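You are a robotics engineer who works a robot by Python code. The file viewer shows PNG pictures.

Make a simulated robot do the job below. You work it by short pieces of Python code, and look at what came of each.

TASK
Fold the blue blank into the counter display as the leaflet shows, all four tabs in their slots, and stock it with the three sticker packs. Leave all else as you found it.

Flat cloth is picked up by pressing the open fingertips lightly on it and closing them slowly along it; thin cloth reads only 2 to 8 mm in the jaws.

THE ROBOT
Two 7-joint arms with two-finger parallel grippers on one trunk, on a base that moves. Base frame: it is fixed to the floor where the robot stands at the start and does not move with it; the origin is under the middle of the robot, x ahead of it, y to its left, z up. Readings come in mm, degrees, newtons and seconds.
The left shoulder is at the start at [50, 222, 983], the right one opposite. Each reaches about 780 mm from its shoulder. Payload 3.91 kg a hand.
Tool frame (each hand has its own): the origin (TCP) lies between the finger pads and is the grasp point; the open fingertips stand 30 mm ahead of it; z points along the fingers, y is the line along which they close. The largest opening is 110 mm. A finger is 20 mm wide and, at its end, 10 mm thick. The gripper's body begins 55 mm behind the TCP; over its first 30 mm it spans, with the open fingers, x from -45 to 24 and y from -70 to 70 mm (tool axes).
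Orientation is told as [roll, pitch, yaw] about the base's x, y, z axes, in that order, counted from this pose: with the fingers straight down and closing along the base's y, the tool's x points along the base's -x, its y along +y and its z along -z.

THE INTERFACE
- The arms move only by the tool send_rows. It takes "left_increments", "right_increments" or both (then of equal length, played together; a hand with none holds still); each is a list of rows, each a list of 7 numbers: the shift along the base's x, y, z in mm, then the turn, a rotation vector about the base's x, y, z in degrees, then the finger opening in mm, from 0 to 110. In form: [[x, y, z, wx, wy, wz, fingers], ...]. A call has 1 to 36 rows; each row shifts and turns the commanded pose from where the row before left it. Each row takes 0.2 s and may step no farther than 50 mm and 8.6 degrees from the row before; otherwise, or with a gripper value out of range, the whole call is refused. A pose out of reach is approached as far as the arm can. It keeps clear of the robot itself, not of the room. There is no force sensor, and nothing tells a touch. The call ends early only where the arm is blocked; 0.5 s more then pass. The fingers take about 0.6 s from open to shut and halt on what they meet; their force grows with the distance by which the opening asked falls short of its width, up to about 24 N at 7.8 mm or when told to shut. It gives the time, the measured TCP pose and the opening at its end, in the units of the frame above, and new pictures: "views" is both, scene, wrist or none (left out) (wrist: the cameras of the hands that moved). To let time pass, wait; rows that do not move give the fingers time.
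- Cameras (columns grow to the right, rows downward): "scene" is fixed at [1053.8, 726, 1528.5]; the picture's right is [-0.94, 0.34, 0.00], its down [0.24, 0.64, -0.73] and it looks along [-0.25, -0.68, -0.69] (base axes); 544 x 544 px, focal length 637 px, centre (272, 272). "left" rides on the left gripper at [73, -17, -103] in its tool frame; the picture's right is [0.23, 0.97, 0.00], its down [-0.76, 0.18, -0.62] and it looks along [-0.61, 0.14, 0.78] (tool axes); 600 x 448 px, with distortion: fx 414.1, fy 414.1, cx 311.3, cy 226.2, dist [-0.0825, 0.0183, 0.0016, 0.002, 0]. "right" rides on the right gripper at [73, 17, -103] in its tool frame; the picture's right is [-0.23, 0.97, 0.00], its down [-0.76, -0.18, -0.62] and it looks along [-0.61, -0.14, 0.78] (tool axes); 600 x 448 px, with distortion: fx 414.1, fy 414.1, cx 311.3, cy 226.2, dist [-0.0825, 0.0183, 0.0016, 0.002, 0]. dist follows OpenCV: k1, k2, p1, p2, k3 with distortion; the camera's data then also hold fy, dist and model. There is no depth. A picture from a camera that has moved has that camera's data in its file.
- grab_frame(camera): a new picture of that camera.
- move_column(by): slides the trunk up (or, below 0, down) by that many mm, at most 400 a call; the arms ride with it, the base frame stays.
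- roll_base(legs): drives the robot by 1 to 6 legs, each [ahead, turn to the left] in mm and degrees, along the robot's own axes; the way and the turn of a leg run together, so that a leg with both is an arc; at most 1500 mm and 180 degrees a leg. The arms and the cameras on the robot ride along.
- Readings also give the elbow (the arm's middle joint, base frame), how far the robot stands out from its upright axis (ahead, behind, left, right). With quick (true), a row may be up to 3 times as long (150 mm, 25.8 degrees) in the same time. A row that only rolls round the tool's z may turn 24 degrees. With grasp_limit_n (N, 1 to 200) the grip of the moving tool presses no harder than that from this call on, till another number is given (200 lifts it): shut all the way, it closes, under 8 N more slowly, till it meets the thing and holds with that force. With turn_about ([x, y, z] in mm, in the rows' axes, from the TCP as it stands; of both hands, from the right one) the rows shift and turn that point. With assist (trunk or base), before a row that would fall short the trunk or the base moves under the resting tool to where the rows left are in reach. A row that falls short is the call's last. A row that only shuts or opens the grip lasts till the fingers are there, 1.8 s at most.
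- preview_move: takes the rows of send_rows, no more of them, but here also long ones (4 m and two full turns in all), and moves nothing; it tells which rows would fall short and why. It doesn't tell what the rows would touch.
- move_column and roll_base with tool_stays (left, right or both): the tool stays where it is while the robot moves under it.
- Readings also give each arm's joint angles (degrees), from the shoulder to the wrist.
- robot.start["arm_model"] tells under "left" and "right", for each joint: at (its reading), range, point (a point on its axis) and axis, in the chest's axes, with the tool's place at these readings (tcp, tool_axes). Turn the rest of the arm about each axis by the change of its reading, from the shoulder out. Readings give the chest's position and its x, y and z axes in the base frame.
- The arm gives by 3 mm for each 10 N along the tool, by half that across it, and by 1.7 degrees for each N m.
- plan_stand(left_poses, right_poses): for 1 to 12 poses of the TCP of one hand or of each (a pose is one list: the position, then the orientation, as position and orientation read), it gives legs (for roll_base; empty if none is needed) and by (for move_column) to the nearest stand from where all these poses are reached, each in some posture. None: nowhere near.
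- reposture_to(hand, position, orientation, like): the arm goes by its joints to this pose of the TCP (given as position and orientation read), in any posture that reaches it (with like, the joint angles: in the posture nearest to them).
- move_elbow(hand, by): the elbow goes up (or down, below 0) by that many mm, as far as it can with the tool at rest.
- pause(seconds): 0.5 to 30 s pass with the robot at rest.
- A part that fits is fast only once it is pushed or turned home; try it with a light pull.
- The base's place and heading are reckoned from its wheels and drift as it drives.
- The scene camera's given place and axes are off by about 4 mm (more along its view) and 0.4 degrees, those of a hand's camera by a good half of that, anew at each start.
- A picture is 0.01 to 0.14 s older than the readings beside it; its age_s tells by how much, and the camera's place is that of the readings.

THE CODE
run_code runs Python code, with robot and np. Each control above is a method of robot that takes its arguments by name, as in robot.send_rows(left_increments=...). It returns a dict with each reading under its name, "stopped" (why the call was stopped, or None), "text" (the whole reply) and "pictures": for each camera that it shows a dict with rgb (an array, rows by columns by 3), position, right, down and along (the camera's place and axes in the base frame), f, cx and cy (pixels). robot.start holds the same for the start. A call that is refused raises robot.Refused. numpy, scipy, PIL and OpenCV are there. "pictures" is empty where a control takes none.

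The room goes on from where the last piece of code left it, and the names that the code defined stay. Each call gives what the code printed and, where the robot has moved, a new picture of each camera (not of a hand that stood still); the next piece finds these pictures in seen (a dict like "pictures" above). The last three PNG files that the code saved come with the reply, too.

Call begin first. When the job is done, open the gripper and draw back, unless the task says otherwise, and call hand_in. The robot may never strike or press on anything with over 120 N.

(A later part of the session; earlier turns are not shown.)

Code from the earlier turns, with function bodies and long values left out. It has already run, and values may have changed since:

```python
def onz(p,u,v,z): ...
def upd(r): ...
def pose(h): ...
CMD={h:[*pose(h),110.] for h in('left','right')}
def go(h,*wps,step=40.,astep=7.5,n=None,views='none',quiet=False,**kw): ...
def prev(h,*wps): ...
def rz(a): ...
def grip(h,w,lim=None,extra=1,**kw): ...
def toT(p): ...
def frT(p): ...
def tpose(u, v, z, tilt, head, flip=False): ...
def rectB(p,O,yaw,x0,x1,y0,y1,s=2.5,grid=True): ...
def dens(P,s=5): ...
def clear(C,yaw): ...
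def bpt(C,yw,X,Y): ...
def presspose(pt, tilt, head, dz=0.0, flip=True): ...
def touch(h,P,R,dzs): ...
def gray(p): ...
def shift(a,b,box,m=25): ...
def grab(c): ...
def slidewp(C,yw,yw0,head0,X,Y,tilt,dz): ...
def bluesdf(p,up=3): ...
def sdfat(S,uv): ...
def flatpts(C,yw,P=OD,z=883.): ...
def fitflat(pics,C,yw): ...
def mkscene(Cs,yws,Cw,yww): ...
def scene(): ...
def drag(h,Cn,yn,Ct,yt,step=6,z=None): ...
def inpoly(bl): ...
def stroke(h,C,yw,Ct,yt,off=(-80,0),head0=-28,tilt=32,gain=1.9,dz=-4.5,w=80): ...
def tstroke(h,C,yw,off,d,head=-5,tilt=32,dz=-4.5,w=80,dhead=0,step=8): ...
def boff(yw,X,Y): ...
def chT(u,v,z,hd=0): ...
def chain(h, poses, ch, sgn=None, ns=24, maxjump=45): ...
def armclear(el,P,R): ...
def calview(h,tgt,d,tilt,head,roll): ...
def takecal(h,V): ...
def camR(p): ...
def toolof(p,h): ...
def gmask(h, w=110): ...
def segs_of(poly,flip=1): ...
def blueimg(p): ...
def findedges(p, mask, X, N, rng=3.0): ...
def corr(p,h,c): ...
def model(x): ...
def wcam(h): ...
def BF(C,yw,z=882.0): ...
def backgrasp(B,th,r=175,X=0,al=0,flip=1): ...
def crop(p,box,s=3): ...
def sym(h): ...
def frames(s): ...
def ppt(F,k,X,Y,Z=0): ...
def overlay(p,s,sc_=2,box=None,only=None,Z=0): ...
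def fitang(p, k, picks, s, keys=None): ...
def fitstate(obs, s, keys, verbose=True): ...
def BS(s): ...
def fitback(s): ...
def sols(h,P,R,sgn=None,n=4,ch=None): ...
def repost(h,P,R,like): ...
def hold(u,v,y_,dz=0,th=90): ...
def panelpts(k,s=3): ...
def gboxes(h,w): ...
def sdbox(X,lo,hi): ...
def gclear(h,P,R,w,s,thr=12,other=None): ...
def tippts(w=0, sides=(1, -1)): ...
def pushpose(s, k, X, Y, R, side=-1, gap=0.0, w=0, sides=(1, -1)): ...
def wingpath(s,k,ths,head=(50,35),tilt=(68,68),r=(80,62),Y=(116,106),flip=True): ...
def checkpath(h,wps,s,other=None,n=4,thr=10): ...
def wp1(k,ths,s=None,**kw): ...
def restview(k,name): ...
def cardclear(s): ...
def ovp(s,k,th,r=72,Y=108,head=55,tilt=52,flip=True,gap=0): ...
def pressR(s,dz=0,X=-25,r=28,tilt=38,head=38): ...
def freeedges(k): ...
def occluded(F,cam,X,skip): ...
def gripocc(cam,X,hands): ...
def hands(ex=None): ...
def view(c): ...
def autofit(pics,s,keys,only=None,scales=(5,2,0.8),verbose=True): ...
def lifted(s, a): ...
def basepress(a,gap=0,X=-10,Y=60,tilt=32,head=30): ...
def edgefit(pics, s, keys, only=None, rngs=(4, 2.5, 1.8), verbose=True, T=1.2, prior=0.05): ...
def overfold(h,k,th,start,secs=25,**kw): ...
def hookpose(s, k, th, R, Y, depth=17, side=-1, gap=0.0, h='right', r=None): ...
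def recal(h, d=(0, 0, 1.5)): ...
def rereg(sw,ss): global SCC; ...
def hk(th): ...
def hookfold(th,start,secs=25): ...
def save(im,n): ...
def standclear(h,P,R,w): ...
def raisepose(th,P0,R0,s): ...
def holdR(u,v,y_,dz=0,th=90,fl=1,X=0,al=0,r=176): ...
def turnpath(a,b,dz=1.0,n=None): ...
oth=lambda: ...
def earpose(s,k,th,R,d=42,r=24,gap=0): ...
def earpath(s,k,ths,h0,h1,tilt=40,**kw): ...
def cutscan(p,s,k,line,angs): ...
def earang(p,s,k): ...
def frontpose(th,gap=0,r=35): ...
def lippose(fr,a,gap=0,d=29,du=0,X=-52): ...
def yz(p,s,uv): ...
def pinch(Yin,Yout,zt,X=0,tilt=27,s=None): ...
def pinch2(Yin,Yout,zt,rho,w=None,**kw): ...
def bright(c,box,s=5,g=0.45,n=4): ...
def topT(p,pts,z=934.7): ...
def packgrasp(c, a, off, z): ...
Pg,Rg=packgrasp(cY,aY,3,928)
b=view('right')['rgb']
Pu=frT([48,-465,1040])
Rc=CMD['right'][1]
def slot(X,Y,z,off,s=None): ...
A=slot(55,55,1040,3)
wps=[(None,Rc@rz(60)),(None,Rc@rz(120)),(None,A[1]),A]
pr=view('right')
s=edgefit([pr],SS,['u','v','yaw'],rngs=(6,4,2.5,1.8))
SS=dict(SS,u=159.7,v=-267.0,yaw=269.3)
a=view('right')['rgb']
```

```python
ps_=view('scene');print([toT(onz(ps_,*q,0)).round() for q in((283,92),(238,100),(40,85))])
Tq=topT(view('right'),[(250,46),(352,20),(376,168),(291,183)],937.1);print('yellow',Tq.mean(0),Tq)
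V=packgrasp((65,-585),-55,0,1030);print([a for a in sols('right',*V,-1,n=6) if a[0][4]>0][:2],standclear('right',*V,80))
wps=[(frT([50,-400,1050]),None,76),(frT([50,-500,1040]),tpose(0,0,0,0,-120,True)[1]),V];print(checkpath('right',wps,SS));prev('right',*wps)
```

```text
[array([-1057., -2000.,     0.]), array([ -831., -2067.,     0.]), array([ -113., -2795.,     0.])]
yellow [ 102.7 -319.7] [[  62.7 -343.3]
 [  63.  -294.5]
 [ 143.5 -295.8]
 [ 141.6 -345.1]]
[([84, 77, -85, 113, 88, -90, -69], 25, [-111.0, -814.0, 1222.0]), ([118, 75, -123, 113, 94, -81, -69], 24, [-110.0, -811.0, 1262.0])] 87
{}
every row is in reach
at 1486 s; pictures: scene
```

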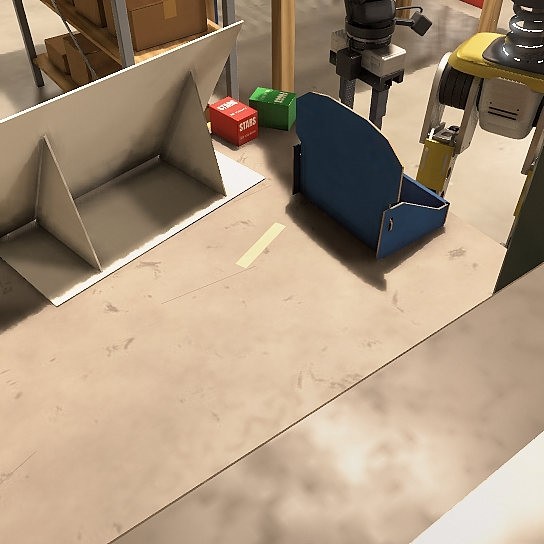

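```python
go('right',*wps[:2],step=30);a=view('right');save(crop(a,(100,80,500,320),3),'a')
go('right',packgrasp((70,-592),-55,10,1010),step=30)
pr=view('right');save(crop(pr,(100,0,500,300),3),'r')
```

```text
right [ 622.2 -236.8 1039.3] [ 0.  -0.2 76.8] w 76.0 err [ 1.8 -1.1 -0.7] [ 0.2 -0.   0.2] j [102.9, 63.5, -105.7, 113.8, 93.5, -83.8, 10.3]
right [ 674.6 -325.4 1008.6] [  0.   -0.1 141.6] w 76.0 err [ 0.9 -1.1 -1.4] [ 0.1  0.1 -0. ] j [100.1, 77.4, -107.6, 108.8, 89.7, -82.1, -72.8]
at 1491 s; pictures: scene, right, a.png, r.png
```

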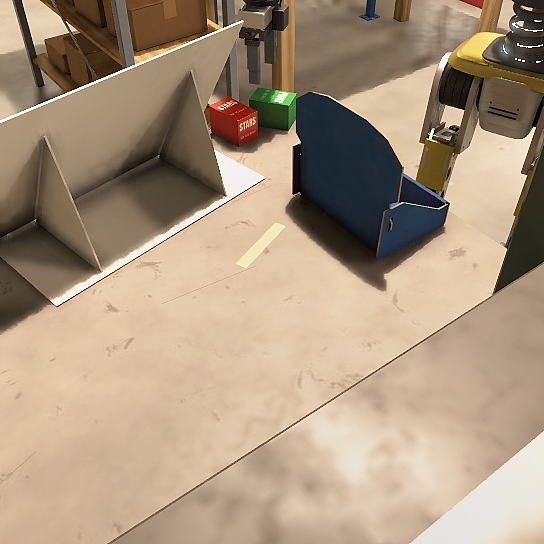

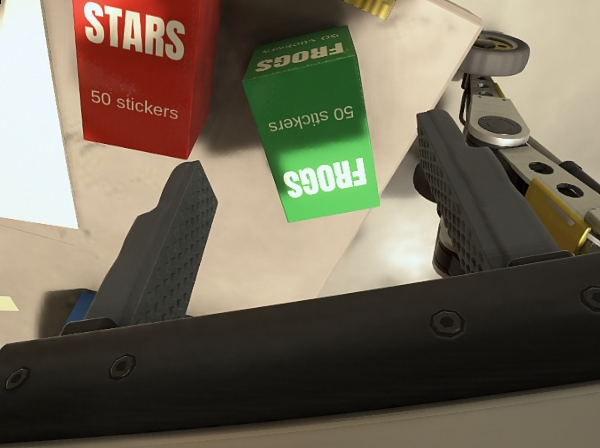

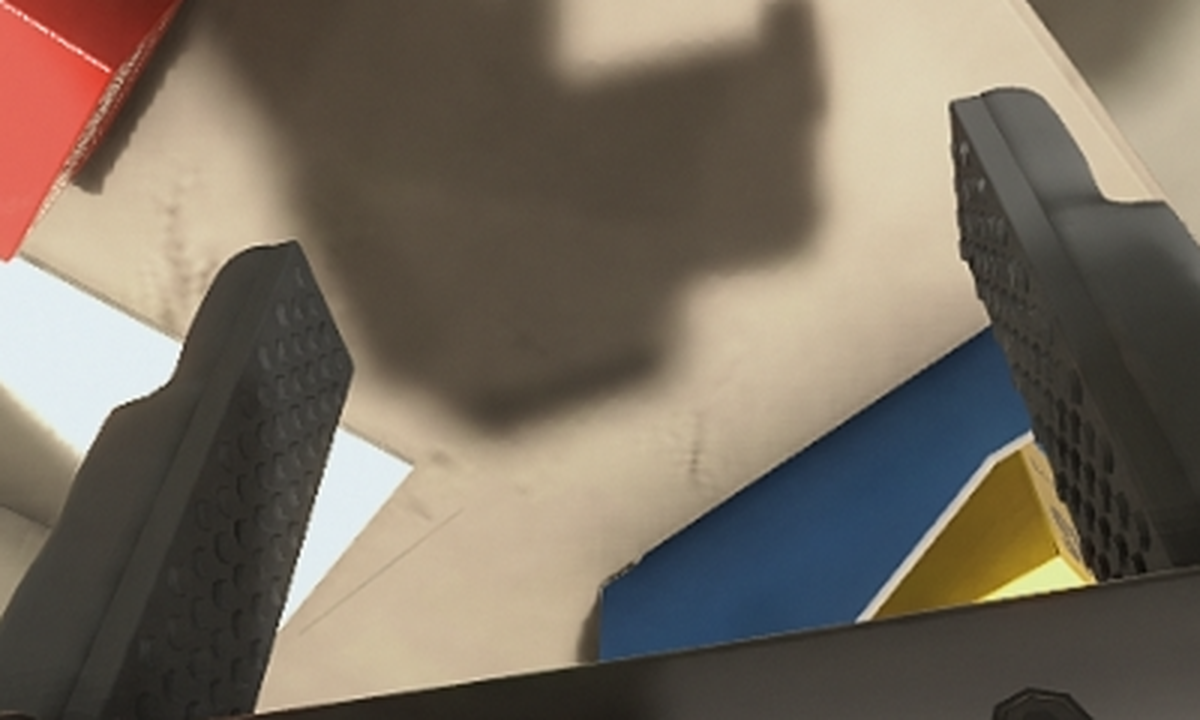

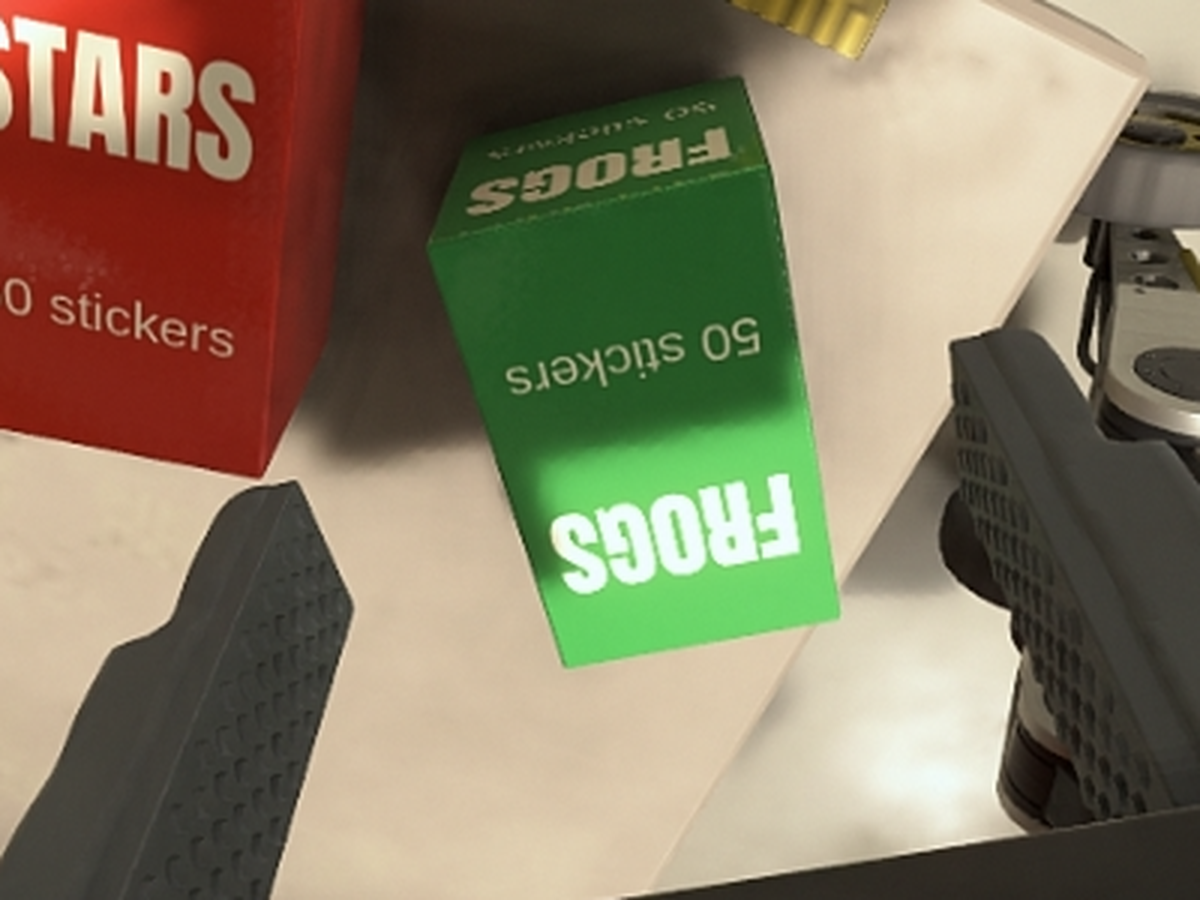

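```python
def packpose(p,pts,z=934.7):
    # corners: front-left, front-right, rear-right, rear-left
    T=topT(p,pts,z);d=T[0]+T[1]-T[2]-T[3];e=T[1]+T[2]-T[0]-T[3];print('L',np.linalg.norm(d)/2,'W',np.linalg.norm(e)/2)
    return T.mean(0),np.degrees(np.arctan2(d[1],d[0]))
c3=lambda L,o=(100,0),k=3:[(x/k+o[0]-0.5+0.5/k,y/k+o[1]-0.5+0.5/k) for x,y in L]
cG,aG=packpose(pr,c3([(428,245),(771,165),(840,618),(565,667)]));print(cG,aG)
print('red front corners',topT(pr,[(84,139),(187,158.6),(196,0),(73,0)]))
Pg,Rg=packgrasp(cG,aG,2,938.5)
go('right',(Pg+[0,0,40],Rg,68),step=20);go('right',(Pg,Rg),step=8);a0=view('right')['rgb']
go('right',(None,None,61),(None,None,55),(None,None,49),quiet=True);grip('right',0,extra=3)
a=view('right')['rgb']
go('right',(Pg+[0,0,12],None),step=3);upd(robot.pause(seconds=1.5));b=view('right')['rgb']
save(np.hstack([a0[:320,100:500],a[:320,130:450],b[:320,130:450]]),'ab')
```

```text
L 79.4870351518006 W 49.769990773724075
[  66.9 -583.8] -55.49799620265735
red front corners [[ 173.2 -548.5]
 [ 124.2 -555.8]
 [ 136.  -626.9]
 [ 181.9 -610.3]]
right [ 663.9 -314.8  976.9] [  0.2   0.1 141.1] w 68.1 err [ 1.8 -2.4 -1.6] [-0.2  0.  -0. ] j [96.0, 75.3, -109.0, 109.9, 87.0, -77.2, -68.6]
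right [ 662.8 -312.4  935.1] [  0.2   0.  141.1] w 68.1 err [ 0.7 -0.  -3.4] [-0.2  0.1 -0. ] j [90.5, 73.2, -110.7, 107.4, 84.0, -70.8, -68.0]
right [ 662.9 -312.3  935. ] [  0.1   0.  141.1] w 48.9 err [ 0.8  0.1 -3.5] [-0.1  0.1 -0. ] j [90.5, 73.2, -110.7, 107.5, 83.9, -70.8, -68.0]
right [ 663.8 -311.7  947.4] [  0.1   0.1 141.1] w 48.9 err [ 1.7  0.7 -3.1] [-0.1 -0.  -0. ] j [91.7, 74.0, -109.7, 108.3, 84.7, -72.8, -68.3]
at 1499 s; pictures: scene, right, ab.png
```

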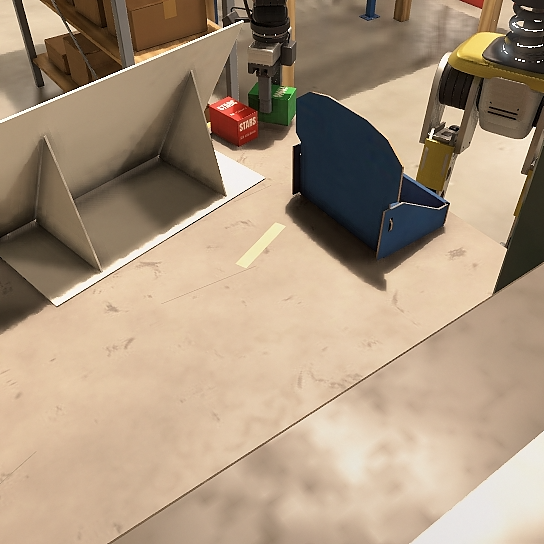

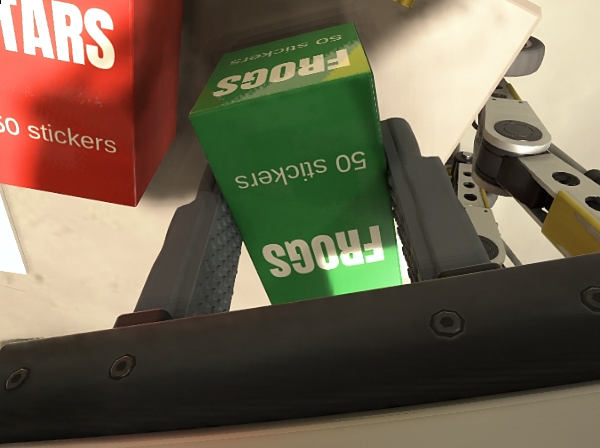

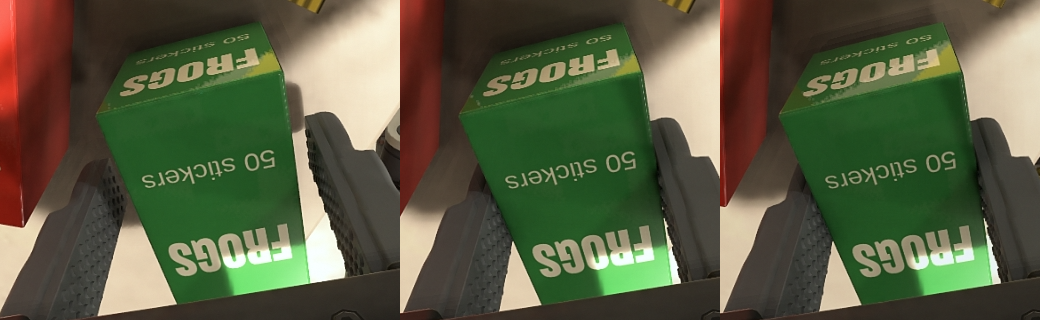

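```python
A=slot(-18,58,1045,2)
wps=[(Pg+[0,0,70],None),(frT([60,-520,1040]),tpose(0,0,0,0,-110,True)[1]),(frT([70,-420,1045]),A[1]),A]
print(checkpath('right',wps,SS));prev('right',*wps)
go('right',*wps,step=18,astep=6)
pr=view('right');s=edgefit([pr],SS,['u','v','yaw'],rngs=(6,4,2.5,1.8));save(overlay(pr,SS,2),'r')
go('right',slot(-18,62,1000,2),slot(-18,62,955,2),step=12);go('right',slot(-18,62,943,2),step=4)
```

```text
{'tip+:packs': -2.0, 'tip-:packs': -2.0}
every row is in reach
right [ 593.3   17.6 1041.3] [-0.2  0.2 16.1] w 48.9 err [ 1.6 -0.9 -3.7] [-0.2  0.1  0.2] j [97.0, 13.3, -102.0, 66.9, 100.5, -83.4, 74.0]
{'u': 167.7, 'v': -266.6, 'yaw': 269.67, 'z': 881.7, 'back': 88.34, 'wL': 87.99, 'wR': 87.79, 'rx': 0, 'ry': 0, 'eR': 90, 'eL': 90, 'front': 90, 'strip': 88, 'lip': 90} [('r', 'wR', 31, 0.2), ('r', 'wL', 23, 0.3)]
right [597.   19.4 952.4] [-0.2  0.2 16.1] w 48.9 err [ 1.4 -0.2 -2.6] [-0.2  0.1  0.2] j [89.1, 11.1, -107.1, 62.6, 97.4, -74.5, 72.4]
right [598.1  19.4 939.9] [-0.1  0.2 16.1] w 48.9 err [ 2.5 -0.2 -3.1] [-0.2  0.2  0.2] j [87.7, 10.6, -107.4, 61.7, 96.7, -73.5, 72.2]
at 1510 s; pictures: scene, right, r.png
```

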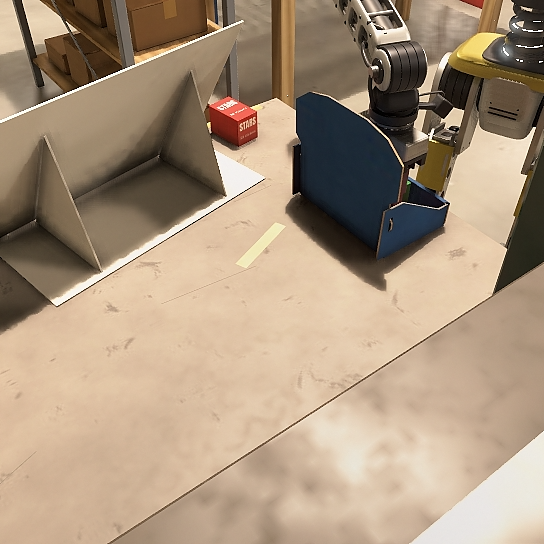

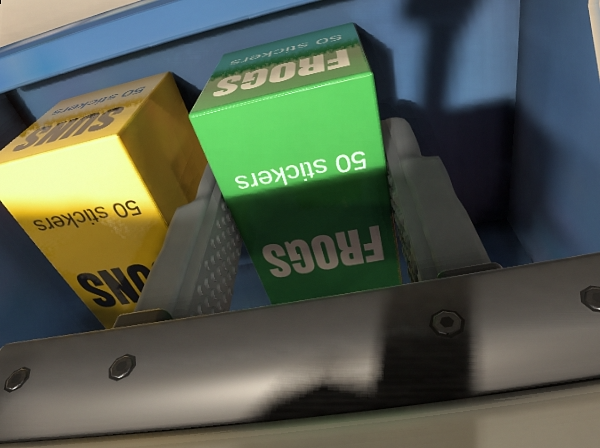

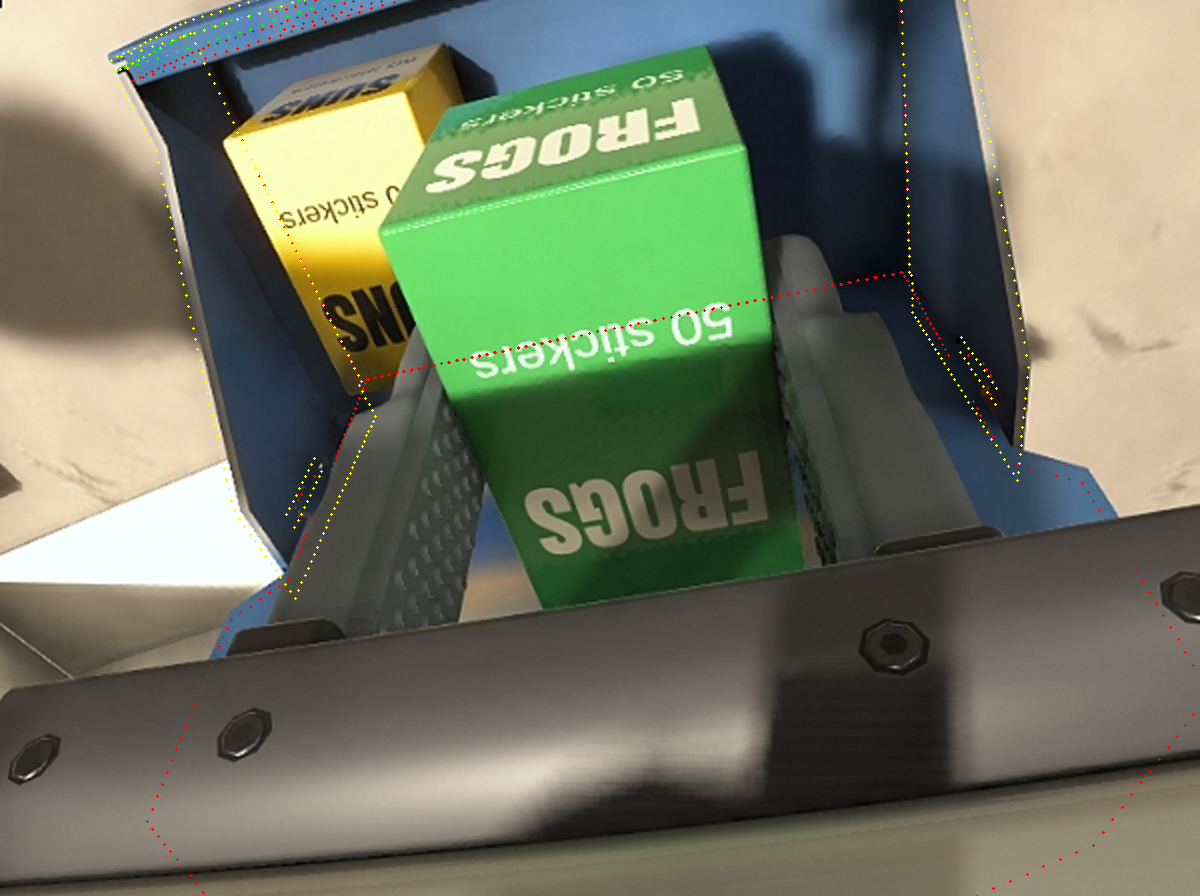

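```python
go('right',slot(-10,62,945,2),slot(7,62,945,2),step=2.5);a=view('right')['rgb']
go('right',slot(1,62,945,2),step=3);go('right',slot(1,62,940,2),step=2)
go('right',(None,None,46),(None,None,50),(None,None,54),(None,None),(None,None))
go('right',slot(1,62,985,2),step=6);go('right',slot(1,45,1045,2),step=20)
save(a,'a');pr=view('right');save(overlay(pr,SS,2),'r')
```

```text
right [605.3  -6.2 942.6] [-0.1  0.2 16.1] w 48.9 err [ 2.9 -1.8 -2.4] [-0.2  0.2  0.2] j [88.6, 16.0, -107.4, 68.1, 95.6, -73.1, 73.3]
right [601.2   0.5 941.4] [-0.1  0.2 16.1] w 48.9 err [ 0.4 -0.8 -3.6] [-0.2  0.2  0.2] j [88.2, 14.7, -107.1, 66.7, 95.6, -73.4, 73.1]
right [602.5  -1.  939.7] [ 0.  -0.1 16. ] w 48.9 err [ 1.7 -2.3 -0.3] [ 0.  -0.1  0.1] j [87.9, 14.8, -107.2, 66.7, 95.2, -73.0, 73.3]
right [601.   -0.8 939.4] [-0.2 -0.1 16.1] w 54.0 err [ 0.2 -2.1 -0.6] [-0.2 -0.2  0.2] j [87.9, 14.8, -107.2, 67.0, 95.1, -73.0, 73.4]
right [603.1  -0.7 981.9] [ 0.  -0.2 16. ] w 54.1 err [ 2.3 -2.  -3.1] [ 0.1 -0.2  0.1] j [91.9, 16.4, -104.6, 69.6, 96.6, -77.4, 74.0]
right [ 586.4   -4.1 1042.9] [-0.1 -0.1 16. ] w 54.1 err [ 2.  -0.8 -2.1] [-0.1 -0.1  0.1] j [98.2, 18.2, -102.5, 75.7, 100.0, -82.4, 77.8]
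at 1519 s; pictures: scene, right, a.png, r.png
```

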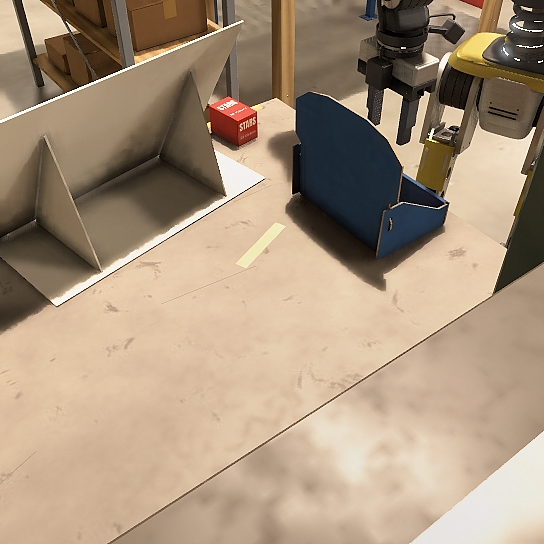

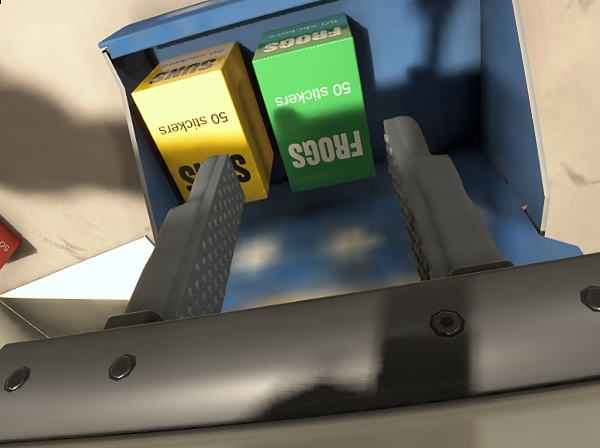

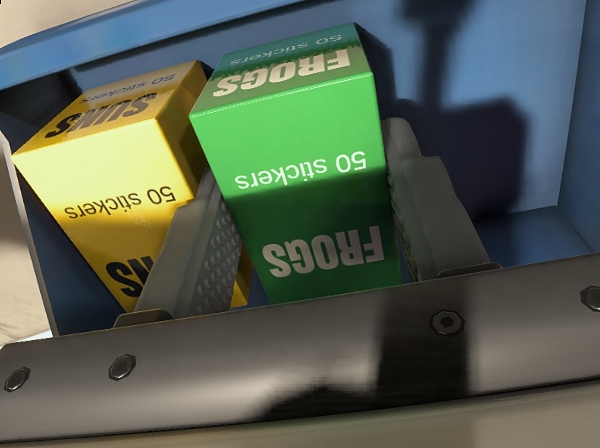

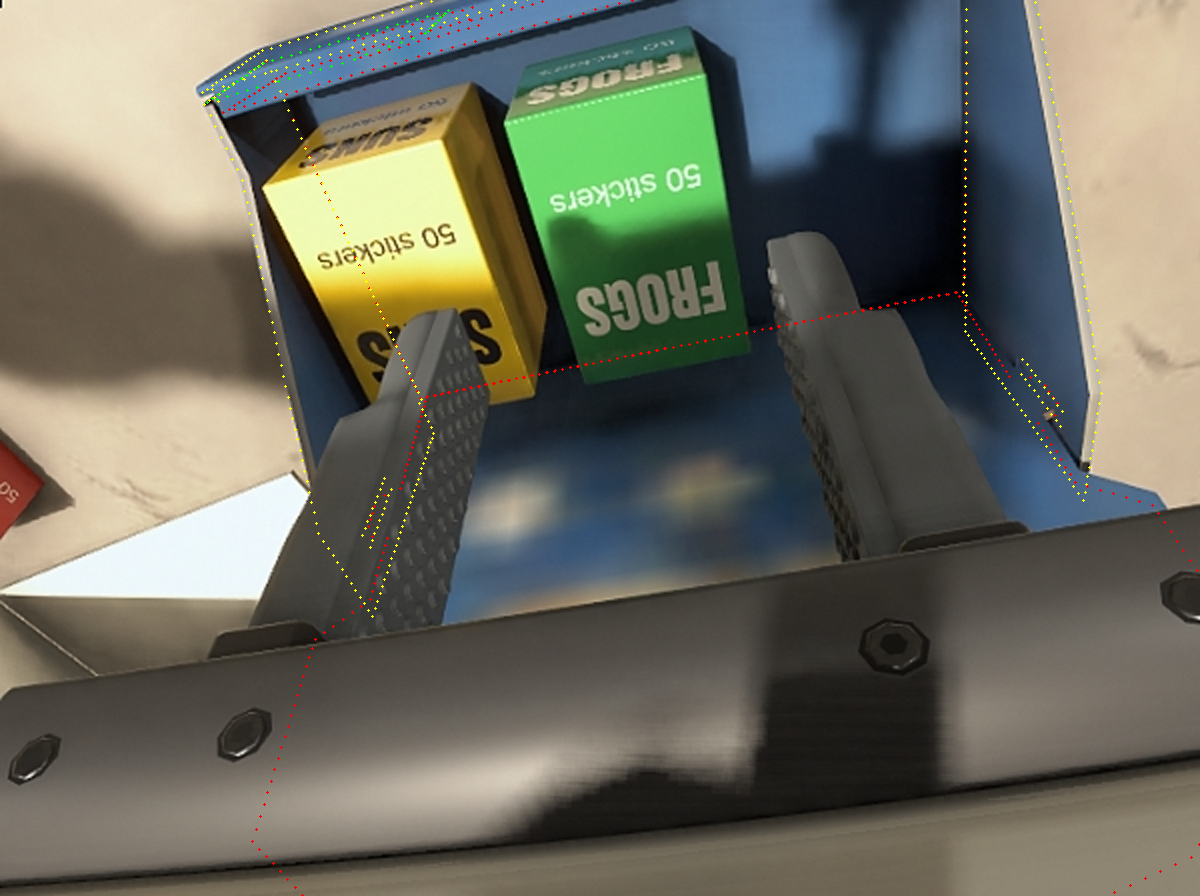

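```python
def inD(T):
    O,Rb=BF((SS['u'],SS['v']),SS['yaw']);return ((np.array([frT([*t,882]) for t in np.atleast_2d(T)])-O)@Rb)[:,:2].round(1)
print('green',inD(topT(pr,[(252.3,61),(352.5,37.5),(374.5,176),(293,191)],937.1)),'yellow',inD(topT(pr,[(132,92.5),(221,69),(267,198)],937.1)))
cR,aR=np.array([154.7,-591.3]),98.7
def lengrasp(c,a,z): return tpose(c[0],c[1],z,12,a-90,False)
Pg,Rg=lengrasp(cR,aR,928);V=(Pg-Rg[:,2]*75,Rg,102)
print([a for a in sols('right',Pg,Rg,-1,n=6) if a[0][4]>0][:1],standclear('right',Pg,Rg,102),standclear('right',*V))
wps=[(frT([70,-420,1045]),None),(frT([80,-585,1030]),Rg,102),V];prev('right',*wps)
go('right',*wps,step=25);recal('right');go('right',V)
pr=view('right');save(crop(pr,(100,0,500,300),3),'r')
```

```text
green [[ 26.9  24. ]
 [-22.8  24.3]
 [-22.4 104. ]
 [ 26.8 103.4]] yellow [[ 92.7  24. ]
 [ 43.3  24.1]
 [ 43.6 104.7]]
[([66, 69, -82, 95, 72, -68, 41], 47, [-89.0, -788.0, 1183.0])] 27 43
every row is in reach
right [ 736.  -301.6  998.6] [ -0.1 -11.7  25.3] w 101.9 err [ 3.3 -1.7 -2.8] [-0.2  0.2 -0. ] j [100.1, 73.3, -111.0, 101.8, 82.4, -69.6, 42.6]
right offset [ 2.  -1.2 -2.3] [-0.2  0.  -0.1]
right [ 732.9 -300.5 1000.6] [ -0.2 -11.8  25.3] w 101.9 err [ 0.2 -0.6 -0.8] [-0.3  0.1 -0. ] j [100.3, 73.5, -110.7, 102.5, 82.2, -70.2, 43.2]
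at 1525 s; pictures: scene, right, r.png
```

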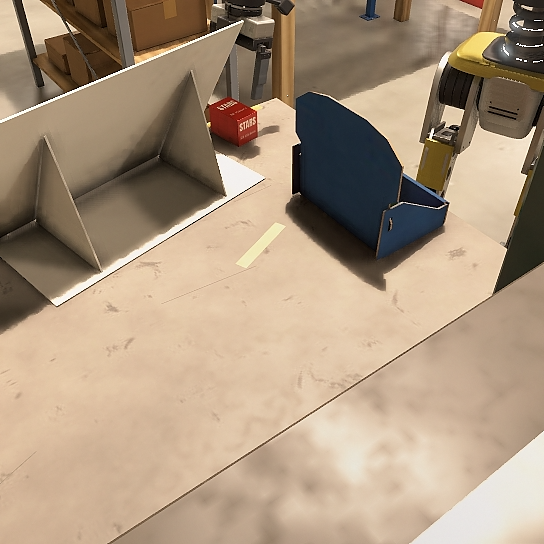

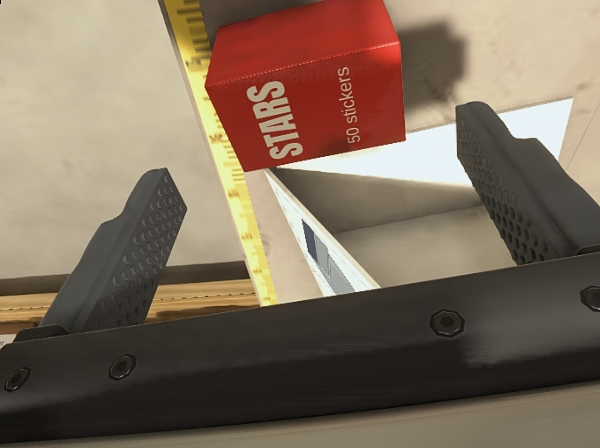

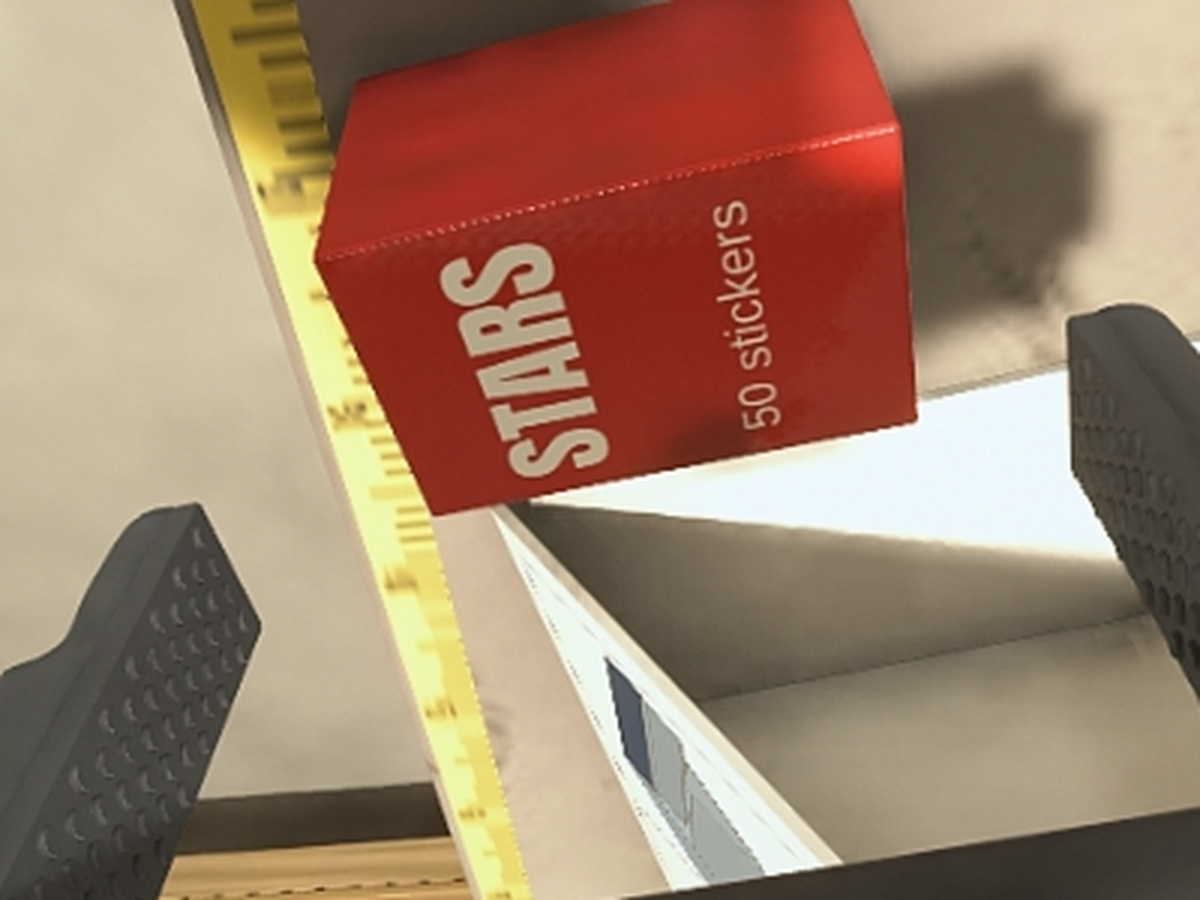

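```python
cR,aR=packpose(pr,c3([(917,421),(899,125),(315,261),(432,516)]));print(cR,aR)
Pg,Rg=lengrasp(cR,aR,926)
go('right',(Pg-Rg[:,2]*45,Rg,100),step=15);go('right',(Pg,Rg),step=8);a0=view('right')['rgb']
go('right',(None,None,92),(None,None,85),(None,None,79),quiet=True);grip('right',0,extra=3)
zpick=pose('right')[0][2];a=view('right')['rgb']
go('right',(Pg+[0,0,10],None),step=3);upd(robot.pause(seconds=1));b=view('right')['rgb']
save(np.hstack([a0[:320,50:550],a[:320,50:550],b[:320,50:550]]),'ab')
```

```text
L 78.82735529652825 W 49.03007011396105
[ 152.  -591.9] 98.13667269734563
right [ 735.7 -298.7  971.2] [  0.1 -12.1  24.6] w 100.1 err [-0.2 -0.2  1.2] [ 0.1 -0.1 -0.1] j [96.1, 72.1, -111.6, 100.6, 80.2, -65.1, 44.4]
right [ 744.3 -294.4  926.4] [  0.2 -12.1  24.6] w 100.1 err [-0.1  0.2  0.4] [ 0.2 -0.  -0.1] j [90.0, 68.5, -112.7, 95.5, 78.6, -58.4, 44.8]
right [ 743.5 -295.   927. ] [  0.1 -12.1  24.6] w 78.5 err [-0.9 -0.4  1. ] [ 0.1 -0.1 -0.1] j [90.0, 68.6, -112.6, 95.6, 78.6, -58.5, 44.8]
right [ 744.8 -293.2  938.4] [  0.1 -12.1  24.6] w 78.5 err [0.4 1.4 2.4] [ 0.1 -0.1 -0.1] j [88.3, 68.8, -109.8, 95.6, 78.1, -59.6, 44.6]
at 1535 s; pictures: scene, right, ab.png
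```

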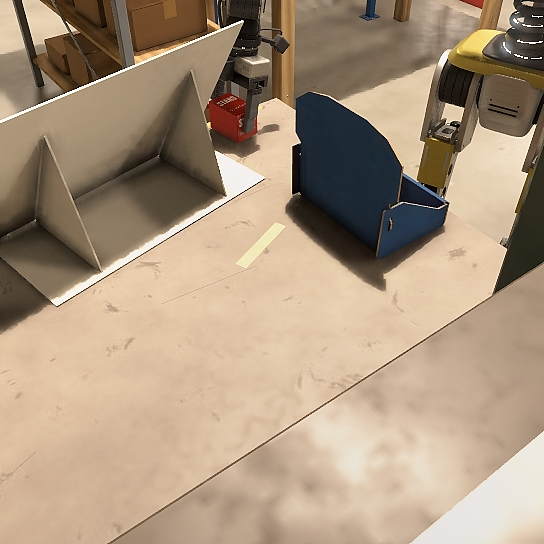

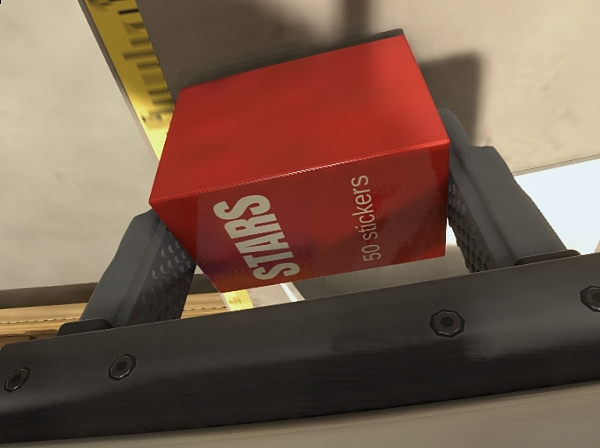

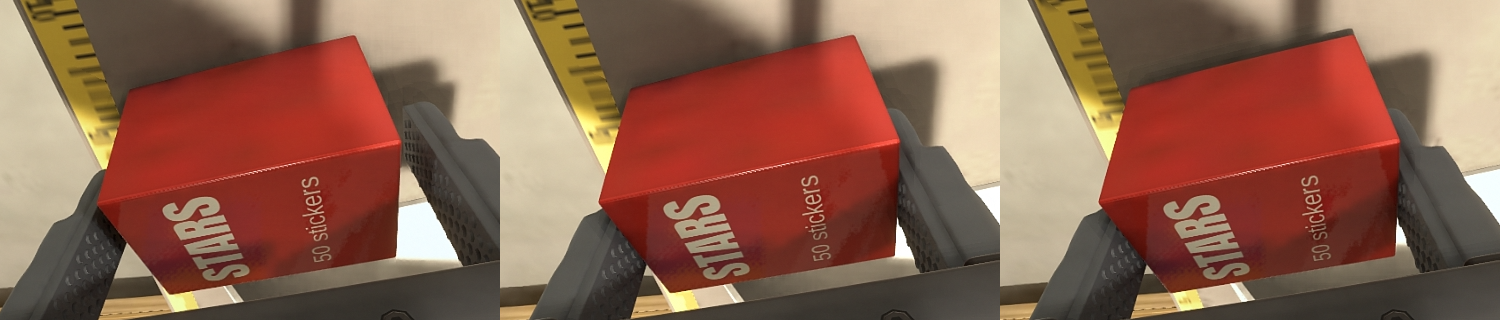

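```python
c2,a2=np.array([85.,-525.]),160.
wps=[lengrasp(cR,aR,946),lengrasp((95,-560),aR,946),lengrasp(c2,a2,946),lengrasp(c2,a2,932)]
print([standclear('right',*w,79) for w in wps])
go('right',*wps,step=12,astep=5);go('right',lengrasp(c2,a2,925.5),step=2)
go('right',(None,None,78),(None,None,84),(None,None,92),(None,None,100),(None,None),quiet=True)
P,R=CMD['right'][:2];go('right',(P-R[:,2]*75,None),step=15)
go('right',(*packgrasp(c2,a2,20,1005),70),step=20)
pr=view('right');save(crop(pr,(100,0,500,300),3),'r')
```

```text
[30, 81, 45, 46]
right [ 662.6 -248.   931.9] [  0.3 -12.   86.4] w 78.5 err [ 1.5  1.6 -0.1] [ 0.   0.3 -0.1] j [88.2, 68.7, -110.1, 106.1, 85.6, -57.5, -11.0]
right [ 660.4 -247.9  927.2] [  0.2 -12.   86.4] w 78.5 err [-0.7  1.7  1.7] [ 0.   0.2 -0.2] j [87.6, 68.4, -110.2, 105.8, 85.2, -56.8, -10.9]
right [ 660.9 -264.9 1000. ] [  0.2 -12.1  86.5] w 100.3 err [0.7 0.3 1.1] [ 0.1  0.2 -0.1] j [94.2, 74.8, -104.7, 111.1, 90.0, -67.7, -13.1]
right [ 640.5 -247.7 1007.6] [ 0.  -0.4 -3.7] w 70.2 err [-0.6  0.8  2.6] [-0.  -0.4 -0.3] j [95.4, 64.9, -105.0, 110.5, 88.4, -79.7, 87.0]
at 1546 s; pictures: scene, right, r.png
```

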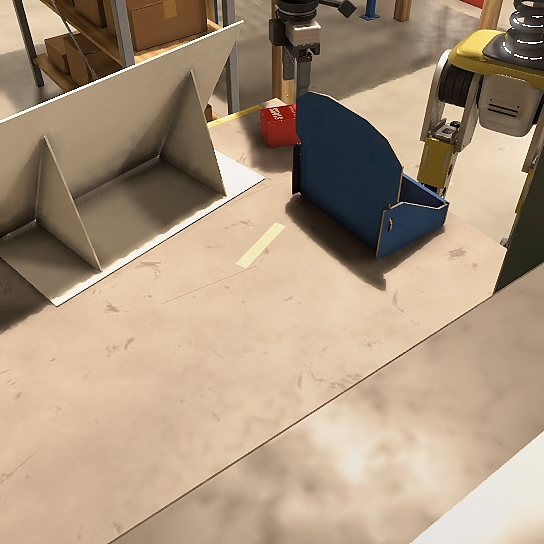

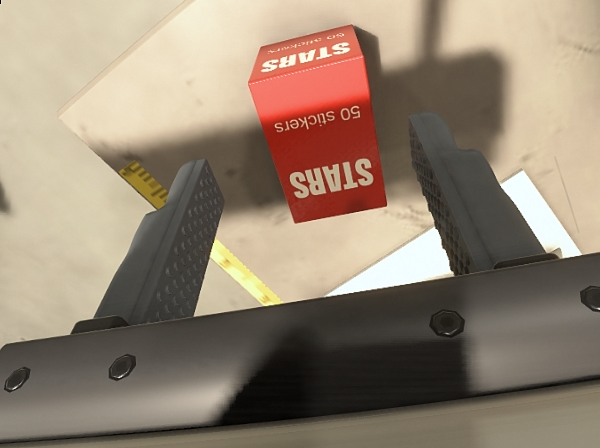

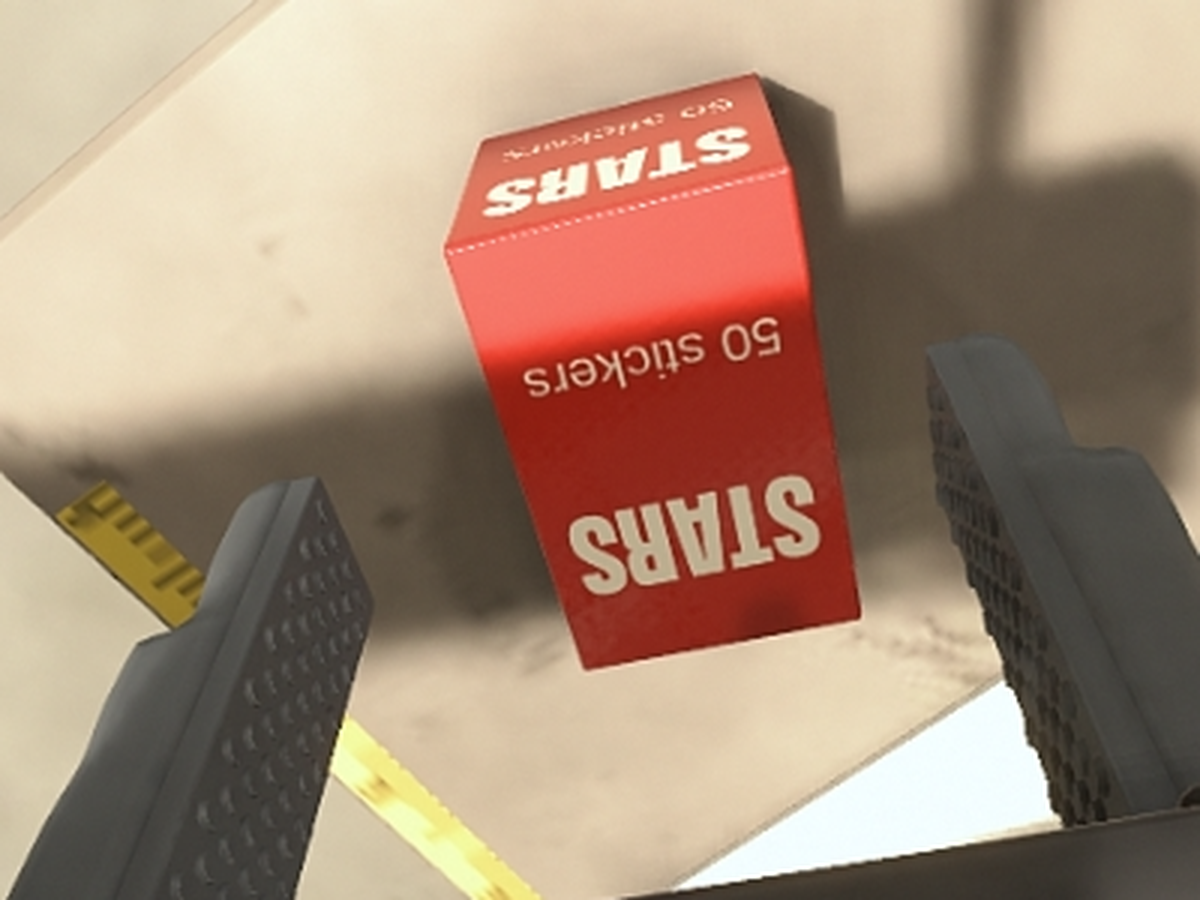

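```python
cR,aR=packpose(pr,c3([(446,250),(791,170),(861,618),(584,669)]));print(cR,aR)
Pg,Rg=packgrasp(cR,aR,24,938)
go('right',(Pg+[0,0,40],Rg,66),step=20);go('right',(Pg,Rg),step=8);a0=view('right')['rgb']
go('right',(None,None,60),(None,None,55),(None,None,49),quiet=True);grip('right',0,extra=3)
zpick=pose('right')[0][2];a=view('right')['rgb']
go('right',(Pg+[0,0,10],None),step=3);upd(robot.pause(seconds=3));b=view('right')['rgb']
save(np.hstack([a0[:320,100:500],a[:320,130:450],b[:320,130:450]]),'ab');print(zpick)
```

```text
L 79.24877276225797 W 50.04010913044752
[  86.1 -522.7] 159.80568705976387
right [ 636.1 -244.2  978.5] [ 0.2  0.2 -3.5] w 66.3 err [-1.4  1.4  0.5] [0.2 0.2 0.1] j [93.9, 63.9, -106.7, 110.0, 87.3, -76.8, 87.5]
right [ 637.3 -243.2  939.6] [ 0.2  0.2 -3.5] w 66.3 err [-0.2  2.4  1.6] [0.2 0.2 0.1] j [88.8, 62.2, -108.1, 107.7, 83.6, -71.7, 87.8]
right [ 637.2 -243.3  939.8] [ 0.2  0.1 -3.5] w 48.4 err [-0.3  2.3  1.8] [0.2 0.1 0.1] j [88.8, 62.3, -108.1, 107.8, 83.5, -71.7, 87.9]
right [ 638.5 -243.1  949.5] [ 0.2  0.2 -3.5] w 48.4 err [1.  2.5 1.5] [0.2 0.2 0.1] j [89.8, 62.7, -107.3, 108.3, 84.5, -73.2, 87.7]
939.8
at 1555 s; pictures: scene, right, ab.png
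```

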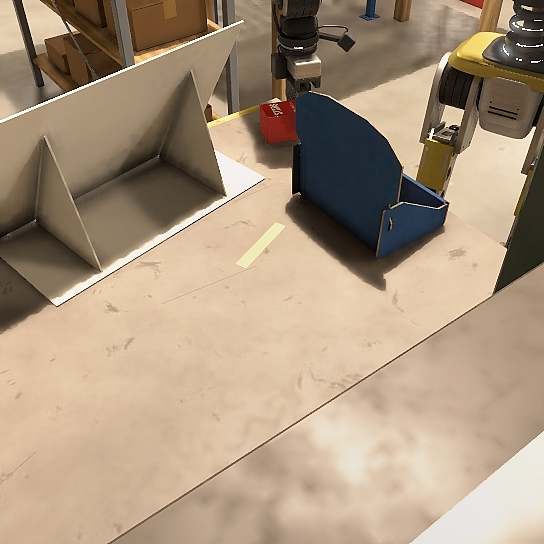

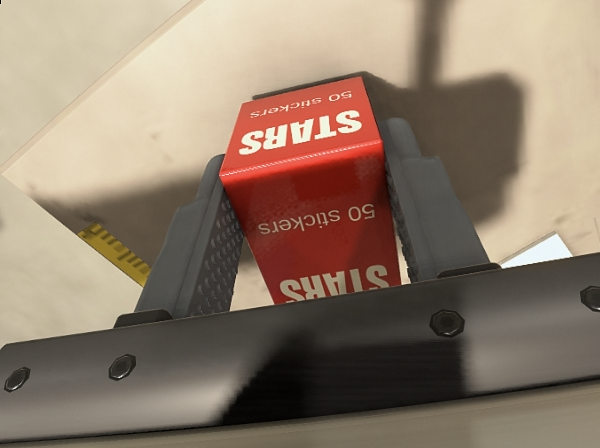

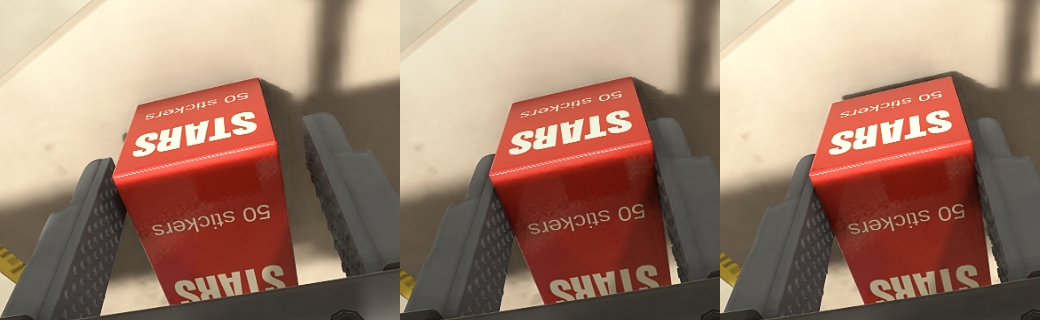

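```python
A=slot(-58,58,1045,24)
wps=[(Pg+[0,0,60],None),(frT([65,-470,1045]),A[1]),A];print(checkpath('right',wps,SS));prev('right',*wps,slot(-62,64,942,24))
go('right',*wps,step=18,astep=6)
go('right',slot(-60,63,1008,24),step=8)
pr=view('right');s=edgefit([pr],SS,['v'],rngs=(4,2.5,1.8));save(overlay(pr,SS,2),'r')
print(inD(toT(pose('right')[0])[:2]))
```

```text
{'tip+:packs': -6.5, 'tip-:packs': -6.5}
every row is in reach
right [ 559.3   54.  1047.3] [-0.1  0.  15.9] w 48.4 err [-0.3  3.   2.3] [-0.1 -0.  -0. ] j [93.8, 6.2, -96.5, 62.1, 96.2, -86.5, 77.4]
right [ 565.4   54.3 1008.7] [ 0.   0.1 15.7] w 48.4 err [1.5 0.1 0.7] [-0.   0.1 -0.2] j [89.8, 5.3, -98.6, 59.5, 94.2, -82.4, 76.0]
{'u': 159.7, 'v': -264.6, 'yaw': 269.3, 'z': 881.7, 'back': 88.34, 'wL': 87.99, 'wR': 87.79, 'rx': 0, 'ry': 0, 'eR': 90, 'eL': 90, 'front': 90, 'strip': 88, 'lip': 90} [('r', 'wR', 28, 0.7)]
[[-59.6  40.5]]
at 1561 s; pictures: scene, right, r.png
```

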